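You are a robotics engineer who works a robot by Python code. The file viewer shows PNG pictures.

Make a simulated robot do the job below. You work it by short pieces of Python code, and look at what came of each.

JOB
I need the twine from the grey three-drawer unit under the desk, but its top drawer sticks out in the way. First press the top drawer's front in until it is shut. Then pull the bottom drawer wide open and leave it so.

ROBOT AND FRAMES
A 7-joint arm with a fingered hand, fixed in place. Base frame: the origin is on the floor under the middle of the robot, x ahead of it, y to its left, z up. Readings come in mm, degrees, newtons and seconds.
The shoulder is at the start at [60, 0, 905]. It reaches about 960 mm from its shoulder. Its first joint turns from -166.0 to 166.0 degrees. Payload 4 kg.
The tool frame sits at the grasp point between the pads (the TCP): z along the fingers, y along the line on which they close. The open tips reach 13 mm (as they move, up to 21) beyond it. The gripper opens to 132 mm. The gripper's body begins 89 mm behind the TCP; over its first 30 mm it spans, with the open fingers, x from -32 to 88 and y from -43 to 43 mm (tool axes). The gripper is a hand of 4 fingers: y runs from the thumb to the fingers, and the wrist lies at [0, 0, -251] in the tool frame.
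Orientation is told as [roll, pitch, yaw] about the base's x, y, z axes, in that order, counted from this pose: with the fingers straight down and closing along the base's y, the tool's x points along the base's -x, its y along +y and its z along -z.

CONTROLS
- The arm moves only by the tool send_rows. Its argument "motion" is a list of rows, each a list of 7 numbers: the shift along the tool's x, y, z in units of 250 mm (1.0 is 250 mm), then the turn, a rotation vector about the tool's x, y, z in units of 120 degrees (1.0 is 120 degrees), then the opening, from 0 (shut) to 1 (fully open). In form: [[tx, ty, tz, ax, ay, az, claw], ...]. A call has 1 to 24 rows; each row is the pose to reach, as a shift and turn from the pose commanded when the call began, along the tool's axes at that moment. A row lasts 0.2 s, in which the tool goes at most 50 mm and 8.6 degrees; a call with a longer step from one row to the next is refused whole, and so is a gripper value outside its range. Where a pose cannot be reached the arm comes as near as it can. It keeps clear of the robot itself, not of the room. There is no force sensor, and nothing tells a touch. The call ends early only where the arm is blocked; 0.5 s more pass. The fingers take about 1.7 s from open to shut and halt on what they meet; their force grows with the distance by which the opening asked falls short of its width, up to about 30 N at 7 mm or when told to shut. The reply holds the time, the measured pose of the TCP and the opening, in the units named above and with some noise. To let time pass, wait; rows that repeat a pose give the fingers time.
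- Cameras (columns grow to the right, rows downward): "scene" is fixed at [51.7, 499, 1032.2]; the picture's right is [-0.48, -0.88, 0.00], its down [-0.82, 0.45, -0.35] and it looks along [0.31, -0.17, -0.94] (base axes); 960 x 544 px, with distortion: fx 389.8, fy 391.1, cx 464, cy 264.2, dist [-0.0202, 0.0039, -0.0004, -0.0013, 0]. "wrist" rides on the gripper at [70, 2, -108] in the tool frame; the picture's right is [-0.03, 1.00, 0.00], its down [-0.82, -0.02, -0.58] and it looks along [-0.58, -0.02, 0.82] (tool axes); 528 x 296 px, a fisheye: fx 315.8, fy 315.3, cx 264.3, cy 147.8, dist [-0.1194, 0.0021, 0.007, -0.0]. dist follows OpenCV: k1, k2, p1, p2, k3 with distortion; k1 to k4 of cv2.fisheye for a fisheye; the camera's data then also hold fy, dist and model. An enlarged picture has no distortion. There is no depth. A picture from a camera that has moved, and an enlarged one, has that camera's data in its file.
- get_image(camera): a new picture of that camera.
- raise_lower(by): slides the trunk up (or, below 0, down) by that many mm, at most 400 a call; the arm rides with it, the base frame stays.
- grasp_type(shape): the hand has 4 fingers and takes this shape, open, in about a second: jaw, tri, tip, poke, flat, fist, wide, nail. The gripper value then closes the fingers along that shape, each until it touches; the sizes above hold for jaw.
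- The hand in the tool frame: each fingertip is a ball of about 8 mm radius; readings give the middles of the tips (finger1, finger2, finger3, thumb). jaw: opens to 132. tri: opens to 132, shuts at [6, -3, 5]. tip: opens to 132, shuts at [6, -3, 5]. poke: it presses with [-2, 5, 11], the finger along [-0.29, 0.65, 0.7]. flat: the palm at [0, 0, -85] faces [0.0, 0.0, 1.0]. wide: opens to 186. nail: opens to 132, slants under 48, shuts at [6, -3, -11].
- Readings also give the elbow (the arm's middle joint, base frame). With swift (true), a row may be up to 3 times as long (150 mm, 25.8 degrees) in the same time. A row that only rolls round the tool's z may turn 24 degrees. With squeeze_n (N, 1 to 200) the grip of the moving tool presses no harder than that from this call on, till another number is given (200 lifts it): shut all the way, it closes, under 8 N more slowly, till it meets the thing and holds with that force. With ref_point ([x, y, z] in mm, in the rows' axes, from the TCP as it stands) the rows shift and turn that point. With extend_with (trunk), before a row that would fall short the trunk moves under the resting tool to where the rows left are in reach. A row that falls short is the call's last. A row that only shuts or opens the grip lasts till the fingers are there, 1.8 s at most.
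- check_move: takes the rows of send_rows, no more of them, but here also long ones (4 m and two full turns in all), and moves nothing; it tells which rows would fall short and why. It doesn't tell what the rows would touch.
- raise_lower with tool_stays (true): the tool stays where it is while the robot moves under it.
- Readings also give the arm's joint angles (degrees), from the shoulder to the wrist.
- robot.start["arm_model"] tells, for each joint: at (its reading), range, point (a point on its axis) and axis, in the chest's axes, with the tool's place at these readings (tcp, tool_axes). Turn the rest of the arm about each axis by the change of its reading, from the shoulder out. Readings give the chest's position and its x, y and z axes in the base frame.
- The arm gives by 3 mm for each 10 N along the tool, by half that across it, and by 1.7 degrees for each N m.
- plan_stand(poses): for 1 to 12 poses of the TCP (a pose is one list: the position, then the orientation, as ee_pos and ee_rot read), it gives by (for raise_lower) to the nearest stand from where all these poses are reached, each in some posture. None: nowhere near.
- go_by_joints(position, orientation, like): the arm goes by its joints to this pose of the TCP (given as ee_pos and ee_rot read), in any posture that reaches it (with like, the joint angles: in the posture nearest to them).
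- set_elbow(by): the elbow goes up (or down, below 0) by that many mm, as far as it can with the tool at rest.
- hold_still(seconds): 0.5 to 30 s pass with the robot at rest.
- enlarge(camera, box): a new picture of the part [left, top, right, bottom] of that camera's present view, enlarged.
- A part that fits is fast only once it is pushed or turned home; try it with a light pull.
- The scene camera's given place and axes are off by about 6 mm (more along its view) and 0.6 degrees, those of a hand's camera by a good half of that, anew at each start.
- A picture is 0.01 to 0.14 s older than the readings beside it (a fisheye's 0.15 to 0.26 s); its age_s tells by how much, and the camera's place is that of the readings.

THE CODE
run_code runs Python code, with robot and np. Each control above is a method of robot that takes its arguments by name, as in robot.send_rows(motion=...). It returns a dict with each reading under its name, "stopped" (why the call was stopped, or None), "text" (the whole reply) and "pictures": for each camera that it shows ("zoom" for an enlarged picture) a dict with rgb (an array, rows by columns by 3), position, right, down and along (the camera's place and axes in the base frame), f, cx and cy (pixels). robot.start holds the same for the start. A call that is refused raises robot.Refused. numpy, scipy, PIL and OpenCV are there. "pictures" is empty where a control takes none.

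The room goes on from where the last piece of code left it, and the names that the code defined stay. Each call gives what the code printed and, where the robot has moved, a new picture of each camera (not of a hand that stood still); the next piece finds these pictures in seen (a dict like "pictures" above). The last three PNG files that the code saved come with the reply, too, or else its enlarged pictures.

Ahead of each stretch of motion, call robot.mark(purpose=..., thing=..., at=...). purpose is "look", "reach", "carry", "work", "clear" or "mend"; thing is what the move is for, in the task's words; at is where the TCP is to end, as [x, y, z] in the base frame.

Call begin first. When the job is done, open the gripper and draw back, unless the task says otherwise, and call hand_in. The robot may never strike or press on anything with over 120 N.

Request:
begin()

```text
The code runs in /workdir/runs/start0.
time: 0.0
ee_pos: [78.4, 387.1, 764.9]
ee_rot: [0.1, 0.0, 0.1]
gripper_width: 131.8
shape: jaw
fingertips: [[18.7, 73.5, 5.0], [-18.3, 74.6, 4.6], [-17.6, -73.6, 4.9], [17.5, -73.8, 5.0]]
joint angles: [-79.8, 17.8, 8.6, 122.8, -4.1, 39.7, 1.1]
elbow: [80.2, 145.5, 1247.6]
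trunk travel left (down, up): [-350.0, 240.0]
chest position: [-0.2, 0.1, 904.5]
chest axes: [[1.0, 0.0004, -0.0001], [-0.0004, 1.0, -0.0001], [0.0001, 0.0001, 1.0]]
at 0 s; pictures: scene, wrist
```

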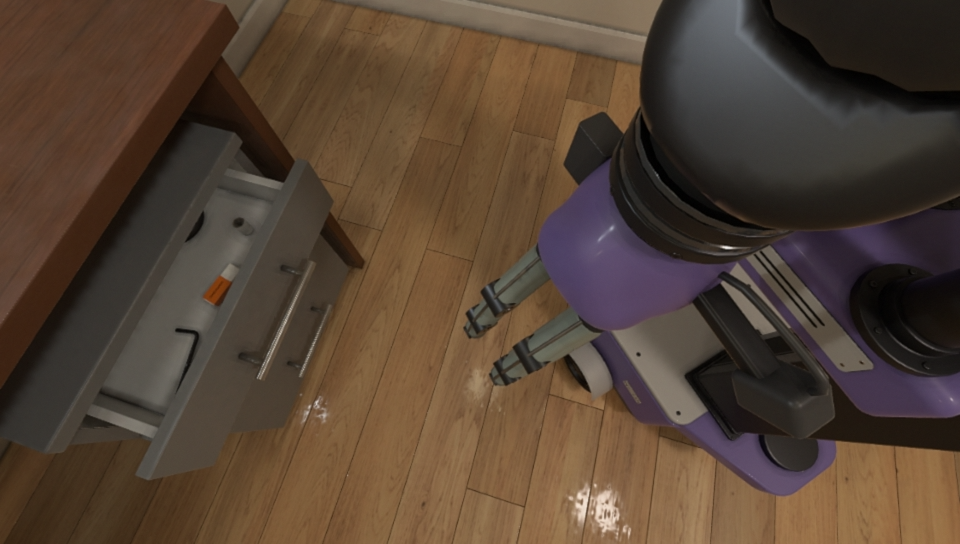

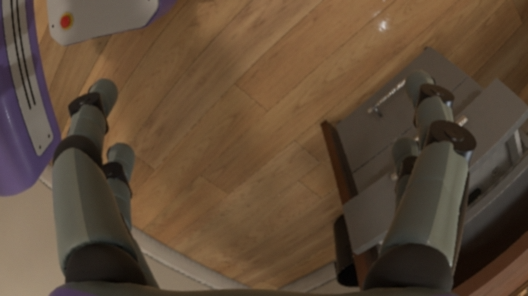

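```python
import json
S=robot.start
print({k:v for k,v in S.items() if k not in('pictures','text')})
for c,p in S['pictures'].items():
    print(c,{k:v for k,v in p.items() if k!='rgb'})
from PIL import Image
Image.fromarray(S['pictures']['scene']['rgb']).resize((1920,1088),Image.LANCZOS).save('s0.png')
Image.fromarray(S['pictures']['wrist']['rgb']).resize((1584,888),Image.LANCZOS).save('w0.png')
z1=robot.enlarge(camera='scene',box=[120,130,400,500])
print(z1['text'])
print({k:v for k,v in z1['pictures']['zoom'].items() if k!='rgb'}, z1['pictures']['zoom']['rgb'].shape)
Image.fromarray(z1['pictures']['zoom']['rgb']).save('z1.png')
```

```text
{'stopped': None, 'time': 0.0, 'ee_pos': [78.4, 387.1, 764.9], 'ee_rot': [0.1, 0.0, 0.1], 'gripper_width': 131.8, 'shape': 'jaw', 'fingertips': [[18.7, 73.5, 5.0], [-18.3, 74.6, 4.6], [-17.6, -73.6, 4.9], [17.5, -73.8, 5.0]], 'joint angles': [-79.8, 17.8, 8.6, 122.8, -4.1, 39.7, 1.1], 'elbow': [80.2, 145.5, 1247.6], 'trunk travel left (down, up)': [-350.0, 240.0], 'chest position': [-0.2, 0.1, 904.5], 'chest axes': [[1.0, 0.0004, -0.0001], [-0.0004, 1.0, -0.0001], [0.0001, 0.0001, 1.0]], 'arm_model': {'at': [-79.84, 17.78, 8.55, 122.76, -4.08, 39.71, 1.1], 'range': [[-164.0, 164.0], [-84.0, 118.0], [-147.0, 147.0], [2.0, 147.0], [-164.0, 164.0], [-115.0, 115.0], [-172.0, 172.0]], 'point': [[59.9, -0.1, -165.4], [59.9, -0.1, 0.2], [65.9, 33.2, 105.8], [80.5, 146.7, 340.8], [81.3, 243.1, 283.4], [78.5, 386.7, 110.6], [78.5, 386.7, 40.6]], 'axis': [[0.0001, 0.0001, -1.0], [-0.9843, 0.1764, -0.0001], [0.0538, 0.3005, 0.9522], [-0.9984, 0.035, 0.0453], [-0.0125, 0.6389, -0.7692], [-0.9998, -0.0197, -0.0001], [0.0001, 0.0002, -1.0]], 'slides': [False, False, False, False, False, False, False], 'tcp': [78.5, 386.7, -140.7], 'tool_axes': [[-1.0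, -0.0005, -0.0001], [-0.0005, 1.0, 0.0002], [0.0001, 0.0002, -1.0]]}}
scene {'position': array([  51.7,  499. , 1032.2]), 'right': array([-0.4788, -0.8779,  0.    ]), 'down': array([-0.8231,  0.4489, -0.3479]), 'along': array([ 0.3055, -0.1666, -0.9375]), 'f': 389.8, 'cx': 464.0, 'cy': 264.2, 'fy': 391.1, 'dist': array([-0.0202,  0.0039, -0.0004, -0.0013,  0.    ]), 'model': 'radial', 'age_s': 0.105}
wrist {'position': array([  7.3, 388.5, 870. ]), 'right': array([ 2.210e-02,  9.998e-01, -1.000e-04]), 'down': array([ 0.816 , -0.018 ,  0.5778]), 'along': array([ 0.5776, -0.0128, -0.8162]), 'f': 315.8, 'cx': 264.3, 'cy': 147.8, 'fy': 315.3, 'dist': array([-0.1194,  0.0021,  0.007 , -0.    ]), 'model': 'fisheye', 'age_s': 0.168}
1.45 times; it has an f, cx and cy of its own
{'position': array([  51.7,  499. , 1032.2]), 'right': array([-0.4788, -0.8779,  0.    ]), 'down': array([-0.8231,  0.4489, -0.3479]), 'along': array([ 0.3055, -0.1666, -0.9375]), 'f': 566.4, 'cx': 748.7, 'cy': 196.5, 'age_s': 0.105} (544, 960, 3)
at 0 s; pictures: s0.png, w0.png, z1.png
```

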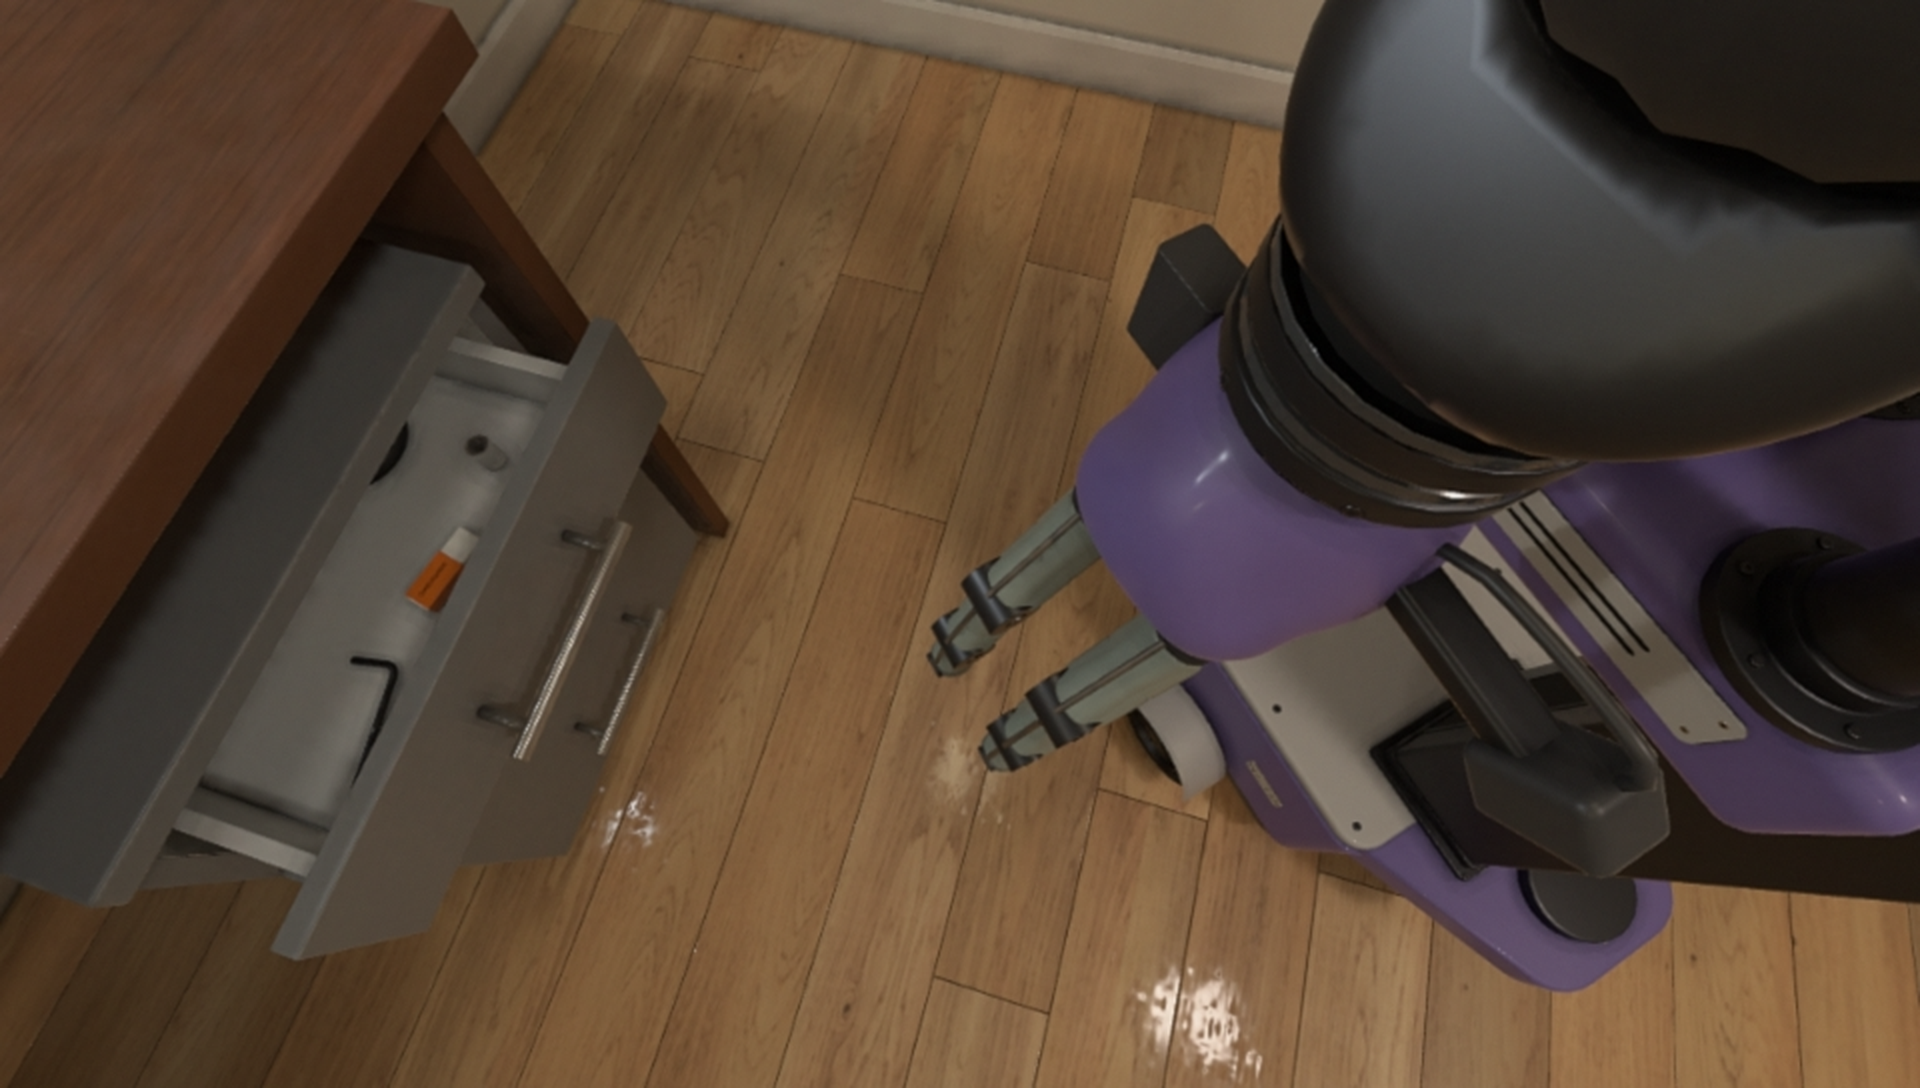

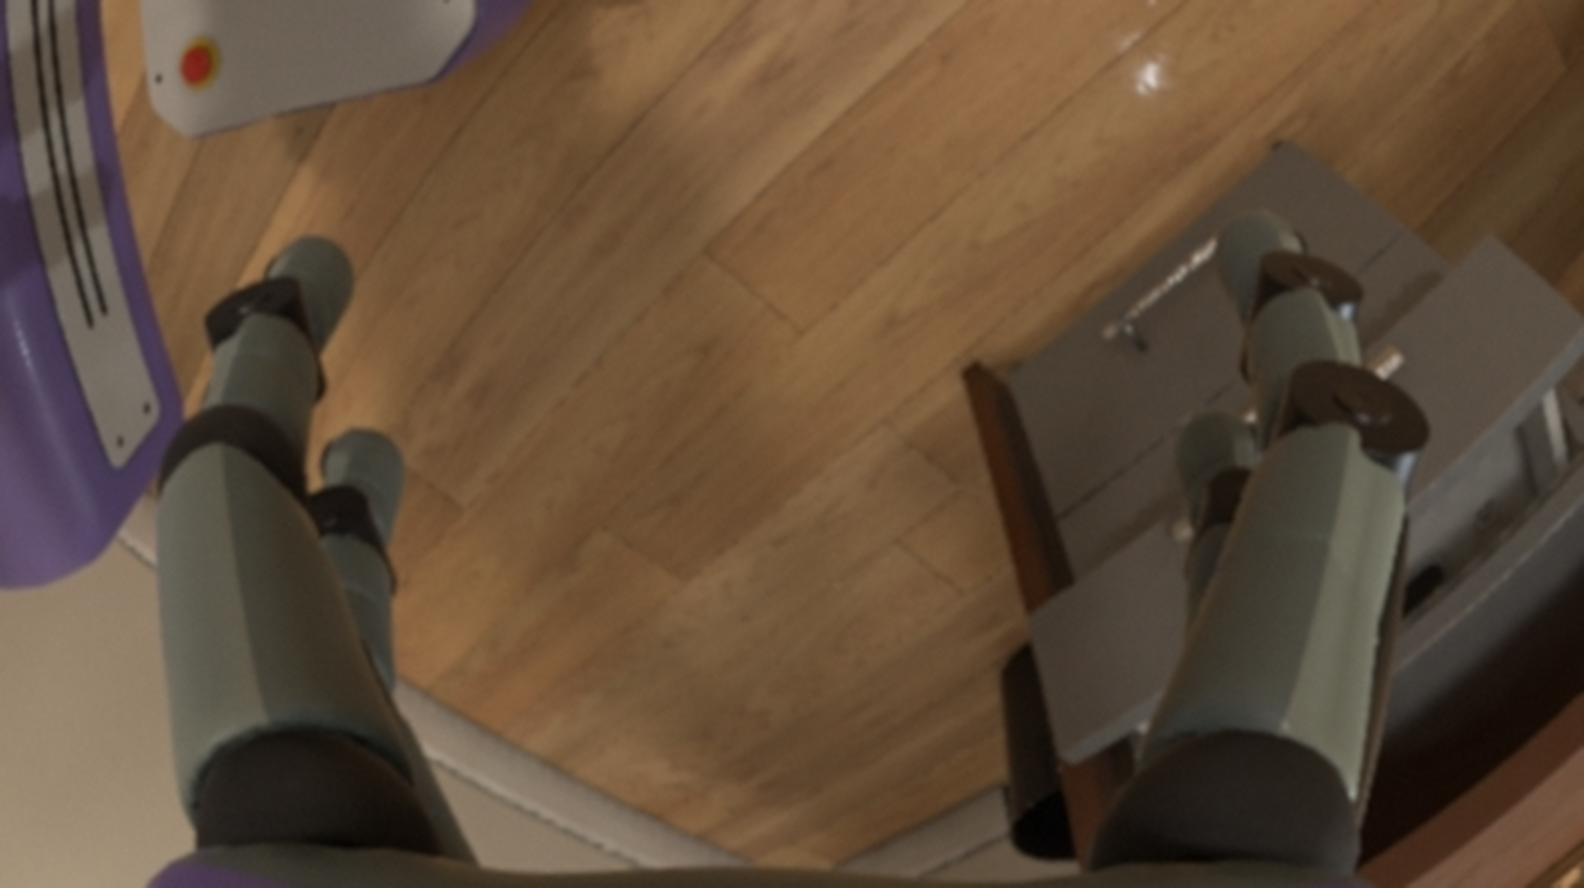

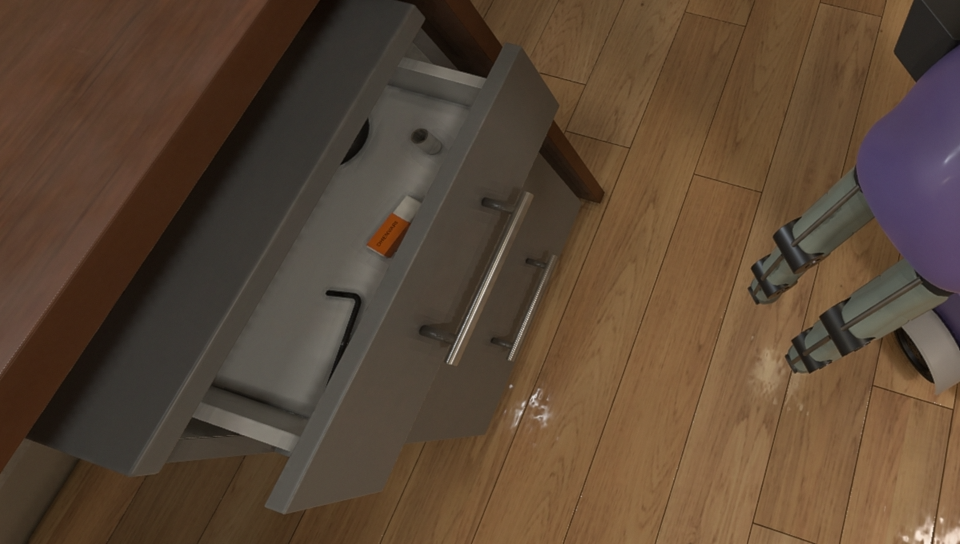

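```python
import cv2
from scipy.spatial.transform import Rotation as Rot
def ray(p,u,v):
    m=p.get('model')
    fx=p['f'];fy=p.get('fy',fx)
    K=np.array([[fx,0,p['cx']],[0,fy,p['cy']],[0,0,1.]])
    pt=np.array([[[u,v]]],float)
    if m=='fisheye': x,y=cv2.fisheye.undistortPoints(pt,K,np.array(p['dist'],float))[0,0]
    elif m=='radial': x,y=cv2.undistortPoints(pt,K,np.array(p['dist'],float))[0,0]
    else: x,y=(u-p['cx'])/fx,(v-p['cy'])/fy
    d=x*np.array(p['right'])+y*np.array(p['down'])+np.array(p['along'])
    return np.array(p['position'],float),d/np.linalg.norm(d)
def proj(p,X):
    X=np.atleast_2d(np.array(X,float))-p['position']
    c=np.stack([X@p['right'],X@p['down'],X@p['along']],1)
    fx=p['f'];fy=p.get('fy',fx)
    K=np.array([[fx,0,p['cx']],[0,fy,p['cy']],[0,0,1.]])
    m=p.get('model')
    if m=='fisheye': return cv2.fisheye.projectPoints(c[:,None,:],np.zeros(3),np.zeros(3),K,np.array(p['dist'],float))[0][:,0]
    if m=='radial': return cv2.projectPoints(c,np.zeros(3),np.zeros(3),K,np.array(p['dist'],float))[0][:,0]
    return np.stack([fx*c[:,0]/c[:,2]+p['cx'],fy*c[:,1]/c[:,2]+p['cy']],1)
def tri(*rays):
    A=np.zeros((3,3));b=np.zeros(3)
    for o,d in rays:
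        M=np.eye(3)-np.outer(d,d);A+=M;b+=M@o
    X=np.linalg.solve(A,b)
    return X,[np.linalg.norm(np.cross(X-o,d)) for o,d in rays]
def onz(r,z):
    o,d=r;return o+d*(z-o[2])/d[2]
np.set_printoptions(precision=1,suppress=True)
sc0=S['pictures']['scene'];wr0=S['pictures']['wrist']
za=robot.enlarge(camera='scene',box=[220,240,360,400])['pictures']['zoom']
zb=robot.enlarge(camera='wrist',box=[310,30,528,280])['pictures']['zoom']
zc=robot.enlarge(camera='scene',box=[20,330,320,500])['pictures']['zoom']
for n,z in (('za',za),('zb',zb),('zc',zc)):
    print(n,z['rgb'].shape,z['f'],z['cx'],z['cy'],z['along'])
    im=Image.fromarray(z['rgb']); 
    if n=='zb': im=im.resize((im.width*3,im.height*3),Image.LANCZOS)
    im.save(n+'.png')
```

```text
za (544, 960, 3) 1318.9 1071.6 81.8 [ 0.3 -0.2 -0.9]
zb (528, 528, 3) 352.1 -46.0 242.6 [ 0.6 -0.  -0.8]
zc (544, 960, 3) 1214.0 1409.0 -204.7 [ 0.3 -0.2 -0.9]
at 0 s; pictures: za.png, zb.png, zc.png
```

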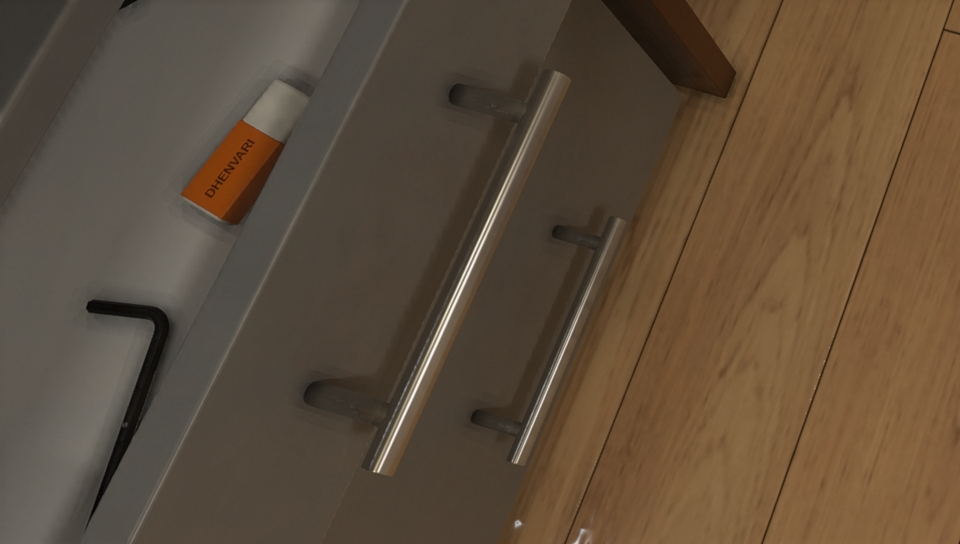

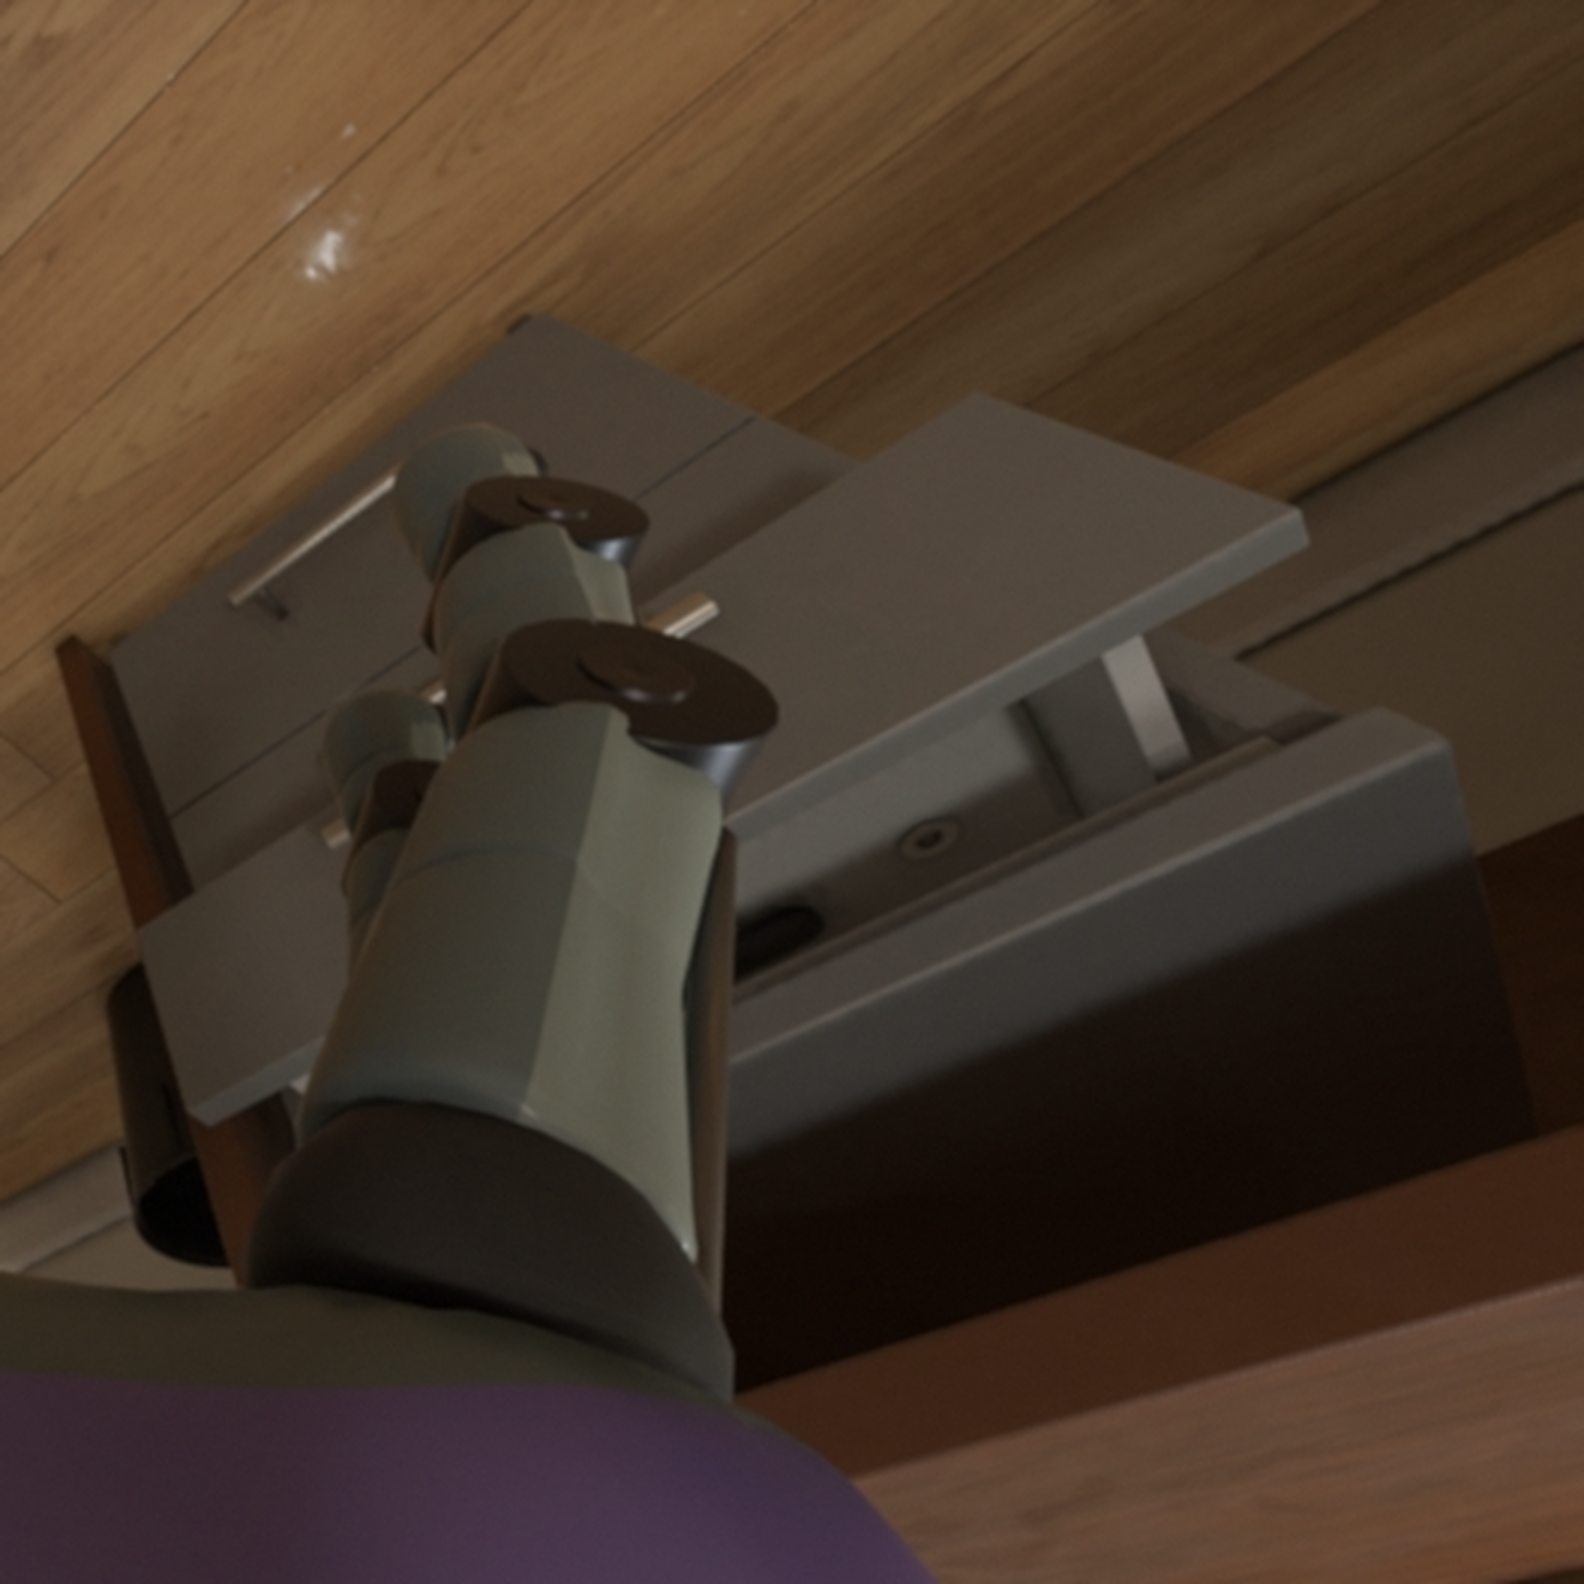

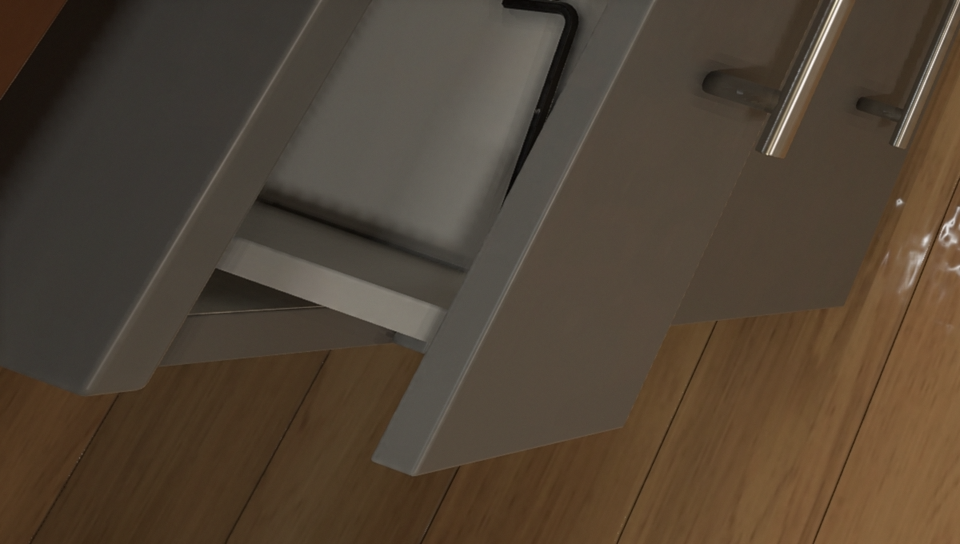

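```python
def up(p,u,v,k): return ray(p,(u+.5)/k-.5,(v+.5)/k-.5)
P={
'tf_near_top':(ray(zc,415,475),up(zb,1298,510,3)),
'tf_near_bot':(ray(zc,624,427),up(zb,977,394,3)),
'tf_far_top':(up(sc0,612,321,2),up(zb,191,1108,3)),
'tf_far_bot':(up(sc0,666,402,2),up(zb,139,931,3)),
'bf_near_bot':(ray(zc,845,305),up(zb,533,316,3)),
'cab_top_near':(ray(zc,84,394),up(zb,1449,745,3)),
'cab_top_near_low':(ray(zc,143,388),up(zb,1378,708,3)),
'th_near':(ray(za,378,469),up(zb,712,606,3)),
'th_far':(ray(za,558,74),up(zb,328,838,3)),
'bh_far':(ray(za,618,219),up(zb,234,600,3)),
'bh_far_post':(ray(za,557,232),up(zb,282,612,3)),
'leg':(ray(za,735,73),up(zb,58,652,3)),
}
T={}
for k,r in P.items():
    X,e=tri(*r);T[k]=X;print(k,X,np.array(e))
print(onz(ray(za,735,73),0),onz(up(zb,58,652,3),0),onz(ray(za,727,96),0),onz(up(zb,73,636,3),0))
```

```text
tf_near_top [150.6 832.  562.5] [0.8 0.8]
tf_near_bot [150.  828.8 450.3] [1.2 1.2]
tf_far_top [456.7 538.4 557.6] [0.8 0.8]
tf_far_bot [452.4 536.3 445. ] [0.4 0.4]
bf_near_bot [222.3 892.3  36.8] [3.4 3.4]
cab_top_near [220.1 899.8 592.8] [1.3 1.3]
cab_top_near_low [220.2 901.2 571.7] [1. 1.]
th_near [211.7 713.9 507.8] [0.9 0.9]
th_far [334.7 596.7 500.5] [0.7 0.7]
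bh_far [397.5 662.3 157.4] [0.3 0.3]
bh_far_post [410.6 702.8 153.6] [0.6 0.6]
leg [511.8 556.3  40.1] [0.7 0.7]
[529.8 559.1   0. ] [536.8 564.    0. ] [514.2 573.1   0. ] [519.4 576.7   0. ]
at 0 s; pictures: none, as the robot has not moved
```

```python
def plane(r1,r2):
    nn=np.cross(r1[1],r2[1]);nn/=np.linalg.norm(nn);return nn,nn@r1[0]
def hit(r,pl):
    o,d=r;return o+d*(pl[1]-pl[0]@o)/(pl[0]@d)
ang=np.radians(46.2);n=np.array([np.cos(ang),np.sin(ang),0]);t=np.array([np.sin(ang),-np.cos(ang),0]);ez=np.array([0,0,1.])
def loc(X): return np.array([X@t,X@n,X[2]])
for k,X in T.items(): print(k,loc(X))
pl=plane(up(sc0,453,10,2),up(sc0,0,645,2))
print('desk top edge',loc(hit(up(zb,850,1482,3),pl)),loc(hit(up(zb,1583,1280,3),pl)))
pl=plane(up(sc0,476,52,2),up(sc0,0,778,2))
print('desk low edge',loc(hit(up(zb,740,1395,3),pl)),loc(hit(up(zb,1583,1127,3),pl)))
for z in (100,200,300):
    print(z,[onz(up(sc0,u,v,2),z) for u,v in ((1190,790),(1280,845),(1570,990),(1670,910),(1360,848))])
def Rof(rpy): return Rot.from_euler('xyz',rpy,degrees=True).as_matrix()@np.diag([-1.,1,-1])
def rpyof(R): return Rot.from_matrix(R@np.diag([-1.,1,-1])).as_euler('xyz',degrees=True)
def Rt(a):
    a=np.radians(a);z=n*np.cos(a)-ez*np.sin(a);x=-t;return np.stack([x,np.cross(z,x),z],1)
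def W(tt,nn,z): return tt*t+nn*n+z*ez
print(rpyof(Rt(30)),Rt(30)*10)
for a in (30,40,50,60):
    ps=[list(W(-255,755,150))+list(rpyof(Rt(a))),list(W(-255,400,150))+list(rpyof(Rt(a)))]
    print(a,robot.plan_stand(poses=[[float(x) for x in p] for p in ps])['text'])
for a in (20,30,40):
    ps=[list(W(-255,640,540))+list(rpyof(Rt(a))),list(W(-255,800,540))+list(rpyof(Rt(a)))]
    print(a,robot.plan_stand(poses=[[float(x) for x in p] for p in ps])['text'])
```

```text
tf_near_top [-467.2  704.8  562.5]
tf_near_bot [-465.4  702.   450.3]
tf_far_top [-43.  704.7 557.6]
tf_far_bot [-44.7 700.2 445. ]
bf_near_bot [-457.2  797.9   36.8]
cab_top_near [-463.9  801.8  592.8]
cab_top_near_low [-464.8  802.9  571.7]
th_near [-341.3  661.8  507.8]
th_far [-171.4  662.3  500.5]
bh_far [-171.6  753.1  157.4]
bh_far_post [-190.1  791.5  153.6]
leg [-15.6 755.8  40.1]
desk top edge [-193.2  750.8  742.2] [-354.   755.6  741.1]
desk low edge [-179.2  752.9  713.6] [-380.2  753.2  714.3]
100 [array([-65.4, 222.9, 100. ]), array([-162.6,  168. ,  100. ]), array([-429.9,  -16.9,  100. ]), array([-427.4, -170.3,  100. ]), array([-208.9,   91. ,  100. ])]
200 [array([-52.9, 252.5, 200. ]), array([-139.6,  203.5,  200. ]), array([-378.2,   38.5,  200. ]), array([-376. ,  -98.5,  200. ]), array([-181. ,  134.8,  200. ])]
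300 [array([-40.3, 282.1, 300. ]), array([-116.6,  239. ,  300. ]), array([-326.6,   93.8,  300. ]), array([-324.6,  -26.7,  300. ]), array([-153. ,  178.6,  300. ])]
[ 60.    0.  -43.8] [[-7.2  3.5  6. ]
 [ 6.9  3.6  6.3]
 [-0.   8.7 -5. ]]
30 by: -300.0
40 by: -300.0
50 by: None
60 by: None
20 by: -200.0
30 by: -200.0
40 by: -200.0
at 0 s; pictures: scene, wrist
```

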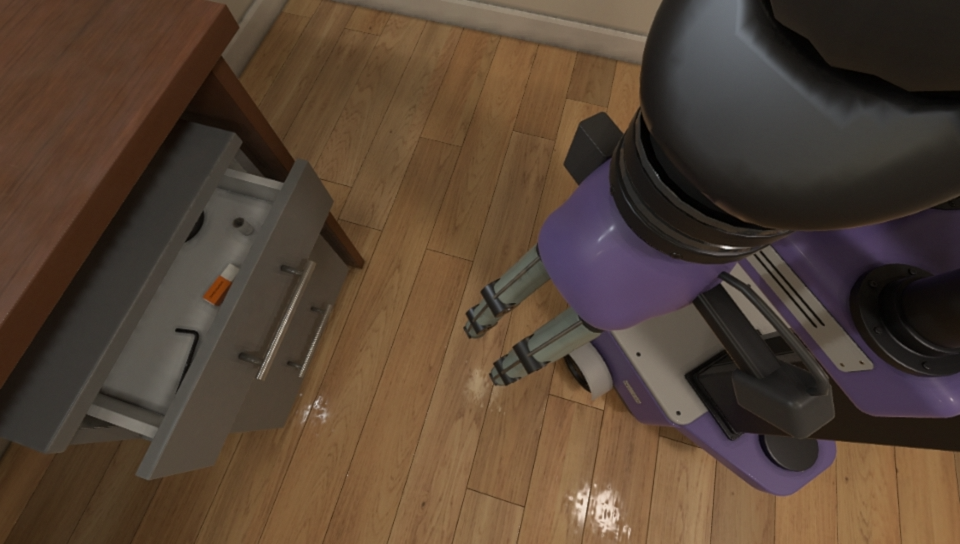

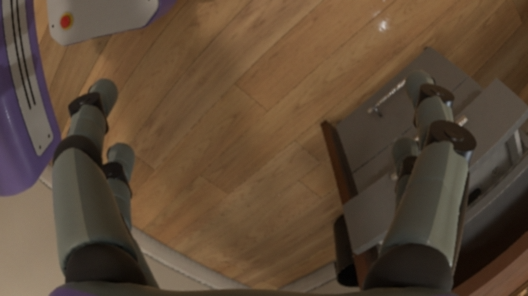

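```python
from scipy.spatial.transform import Slerp
cmd={}
def sync(r): cmd['p']=np.array(r['ee_pos'],float);cmd['R']=Rof(r['ee_rot'])
def rows_of(poses):
    out=[]
    for p,R,c in poses:
        d=cmd['R'].T@(p-cmd['p'])/250;rv=Rot.from_matrix(cmd['R'].T@R).as_rotvec(degrees=True)/120
        out.append([float(x) for x in (*d,*rv,c)])
    return out
def ease(N,k=0.25):
    s=(np.arange(N)+.5)/N;v=np.minimum(1,np.minimum(s,1-s)/k+0.15);return np.cumsum(v)/v.sum()
def line(p1,R1,c0,c1,N,p0=None,R0=None,k=.25):
    p0=cmd['p'] if p0 is None else p0;R0=cmd['R'] if R0 is None else R0
    sl=Slerp([0,1],Rot.from_matrix([R0,R1]))
    return [(p0+(p1-p0)*s,sl(min(s,1)).as_matrix(),float(np.clip(c0+(c1-c0)*s,0,1))) for s in ease(N,k)]
def show(r):
    print('stopped',r['stopped'],'t',r.get('time'),'loc',loc(np.array(r['ee_pos'])),'rot',r['ee_rot'],'w',r['gripper_width'],'q',r['joint angles'],'elbow',r['elbow'],'trunk',r.get('trunk travel left (down, up)'))
def go(poses,**kw):
    r=robot.send_rows(motion=rows_of(poses),**kw)
    cmd['p'],cmd['R']=poses[-1][0].copy(),poses[-1][1].copy()
    show(r);print('err',loc(np.array(r['ee_pos'])-cmd['p']));return r
goal=W(-255,600,545)
robot.mark(purpose='reach',thing="top drawer's front",at=[float(x) for x in goal])
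r=robot.raise_lower(by=-200);show(r);sync(r)
ps=line(goal,Rt(35),1,0,13)
ck=robot.check_move(motion=rows_of(ps));print(ck['text'])
```

```text
stopped None t 2.9 loc [-211.9  334.1  564.1] rot [0.1, 0.0, 0.1] w 131.8 q [-79.7, 17.9, 8.8, 122.7, -4.2, 39.6, 1.2] elbow [80.8, 146.5, 1043.6] trunk [-150.0, 440.0]
every row is in reach
fingertips at the last pose, as now bent (base frame): [[251.0, 655.0, 602.0], [277.0, 630.0, 602.0], [218.0, 568.0, 481.0], [192.0, 593.0, 481.0]]
at 3 s; pictures: scene, wrist
```

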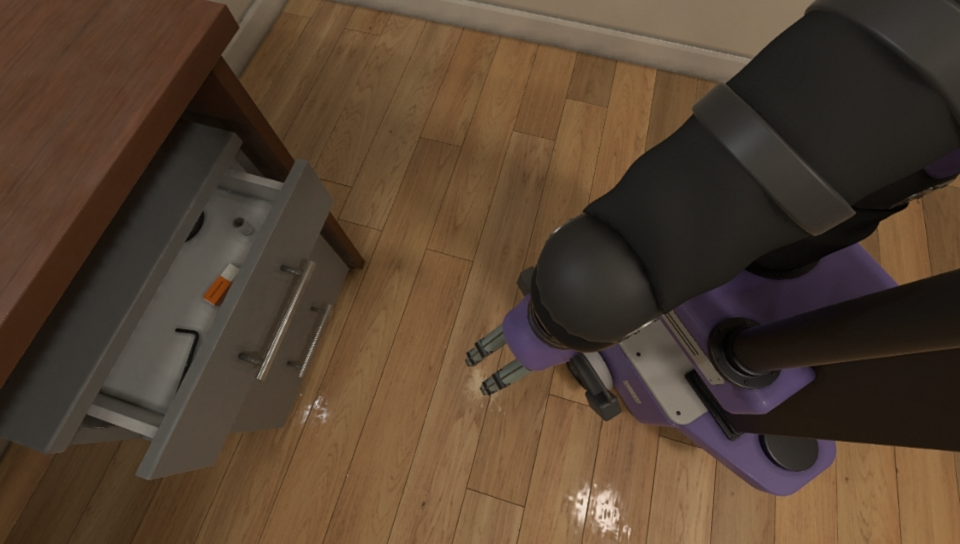

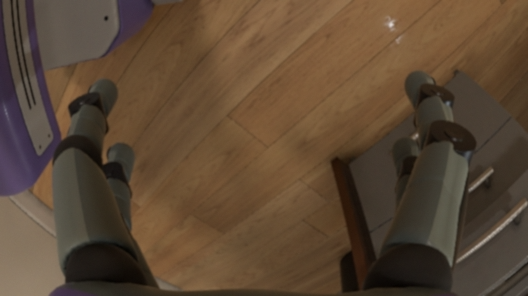

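```python
sc1=seen['scene'];wr1=seen['wrist']
zd=robot.enlarge(camera='wrist',box=[320,50,528,270])['pictures']['zoom']
Image.fromarray(zd['rgb']).resize((1584,1584),Image.LANCZOS).save('zd.png')
r=go(ps)
ze=robot.enlarge(camera='wrist',box=[116,0,412,296])['pictures']['zoom']
Image.fromarray(ze['rgb']).resize((ze['rgb'].shape[1]*3,ze['rgb'].shape[0]*3),Image.LANCZOS).save('ze.png')
wr2=robot.get_image(camera='wrist')['pictures']['wrist']
Image.fromarray(wr2['rgb']).resize((1584,888),Image.LANCZOS).save('w2.png')
print(r['fingertips'])
```

```text
stopped None t 7.2 loc [-253.   598.6  544.7] rot [55.0, -0.1, -43.9] w 9.5 q [-87.2, 40.5, -0.9, 110.9, -117.2, 36.2, 148.9] elbow [72.4, 269.6, 961.1] trunk [-150.0, 440.0]
err [ 2.  -1.4 -0.3]
[[17.7, 13.6, 4.7], [-18.9, 13.8, 4.2], [-18.3, -13.5, 5.6], [18.4, -10.4, 4.5]]
at 7 s; pictures: scene, wrist, zd.png, ze.png, w2.png
```

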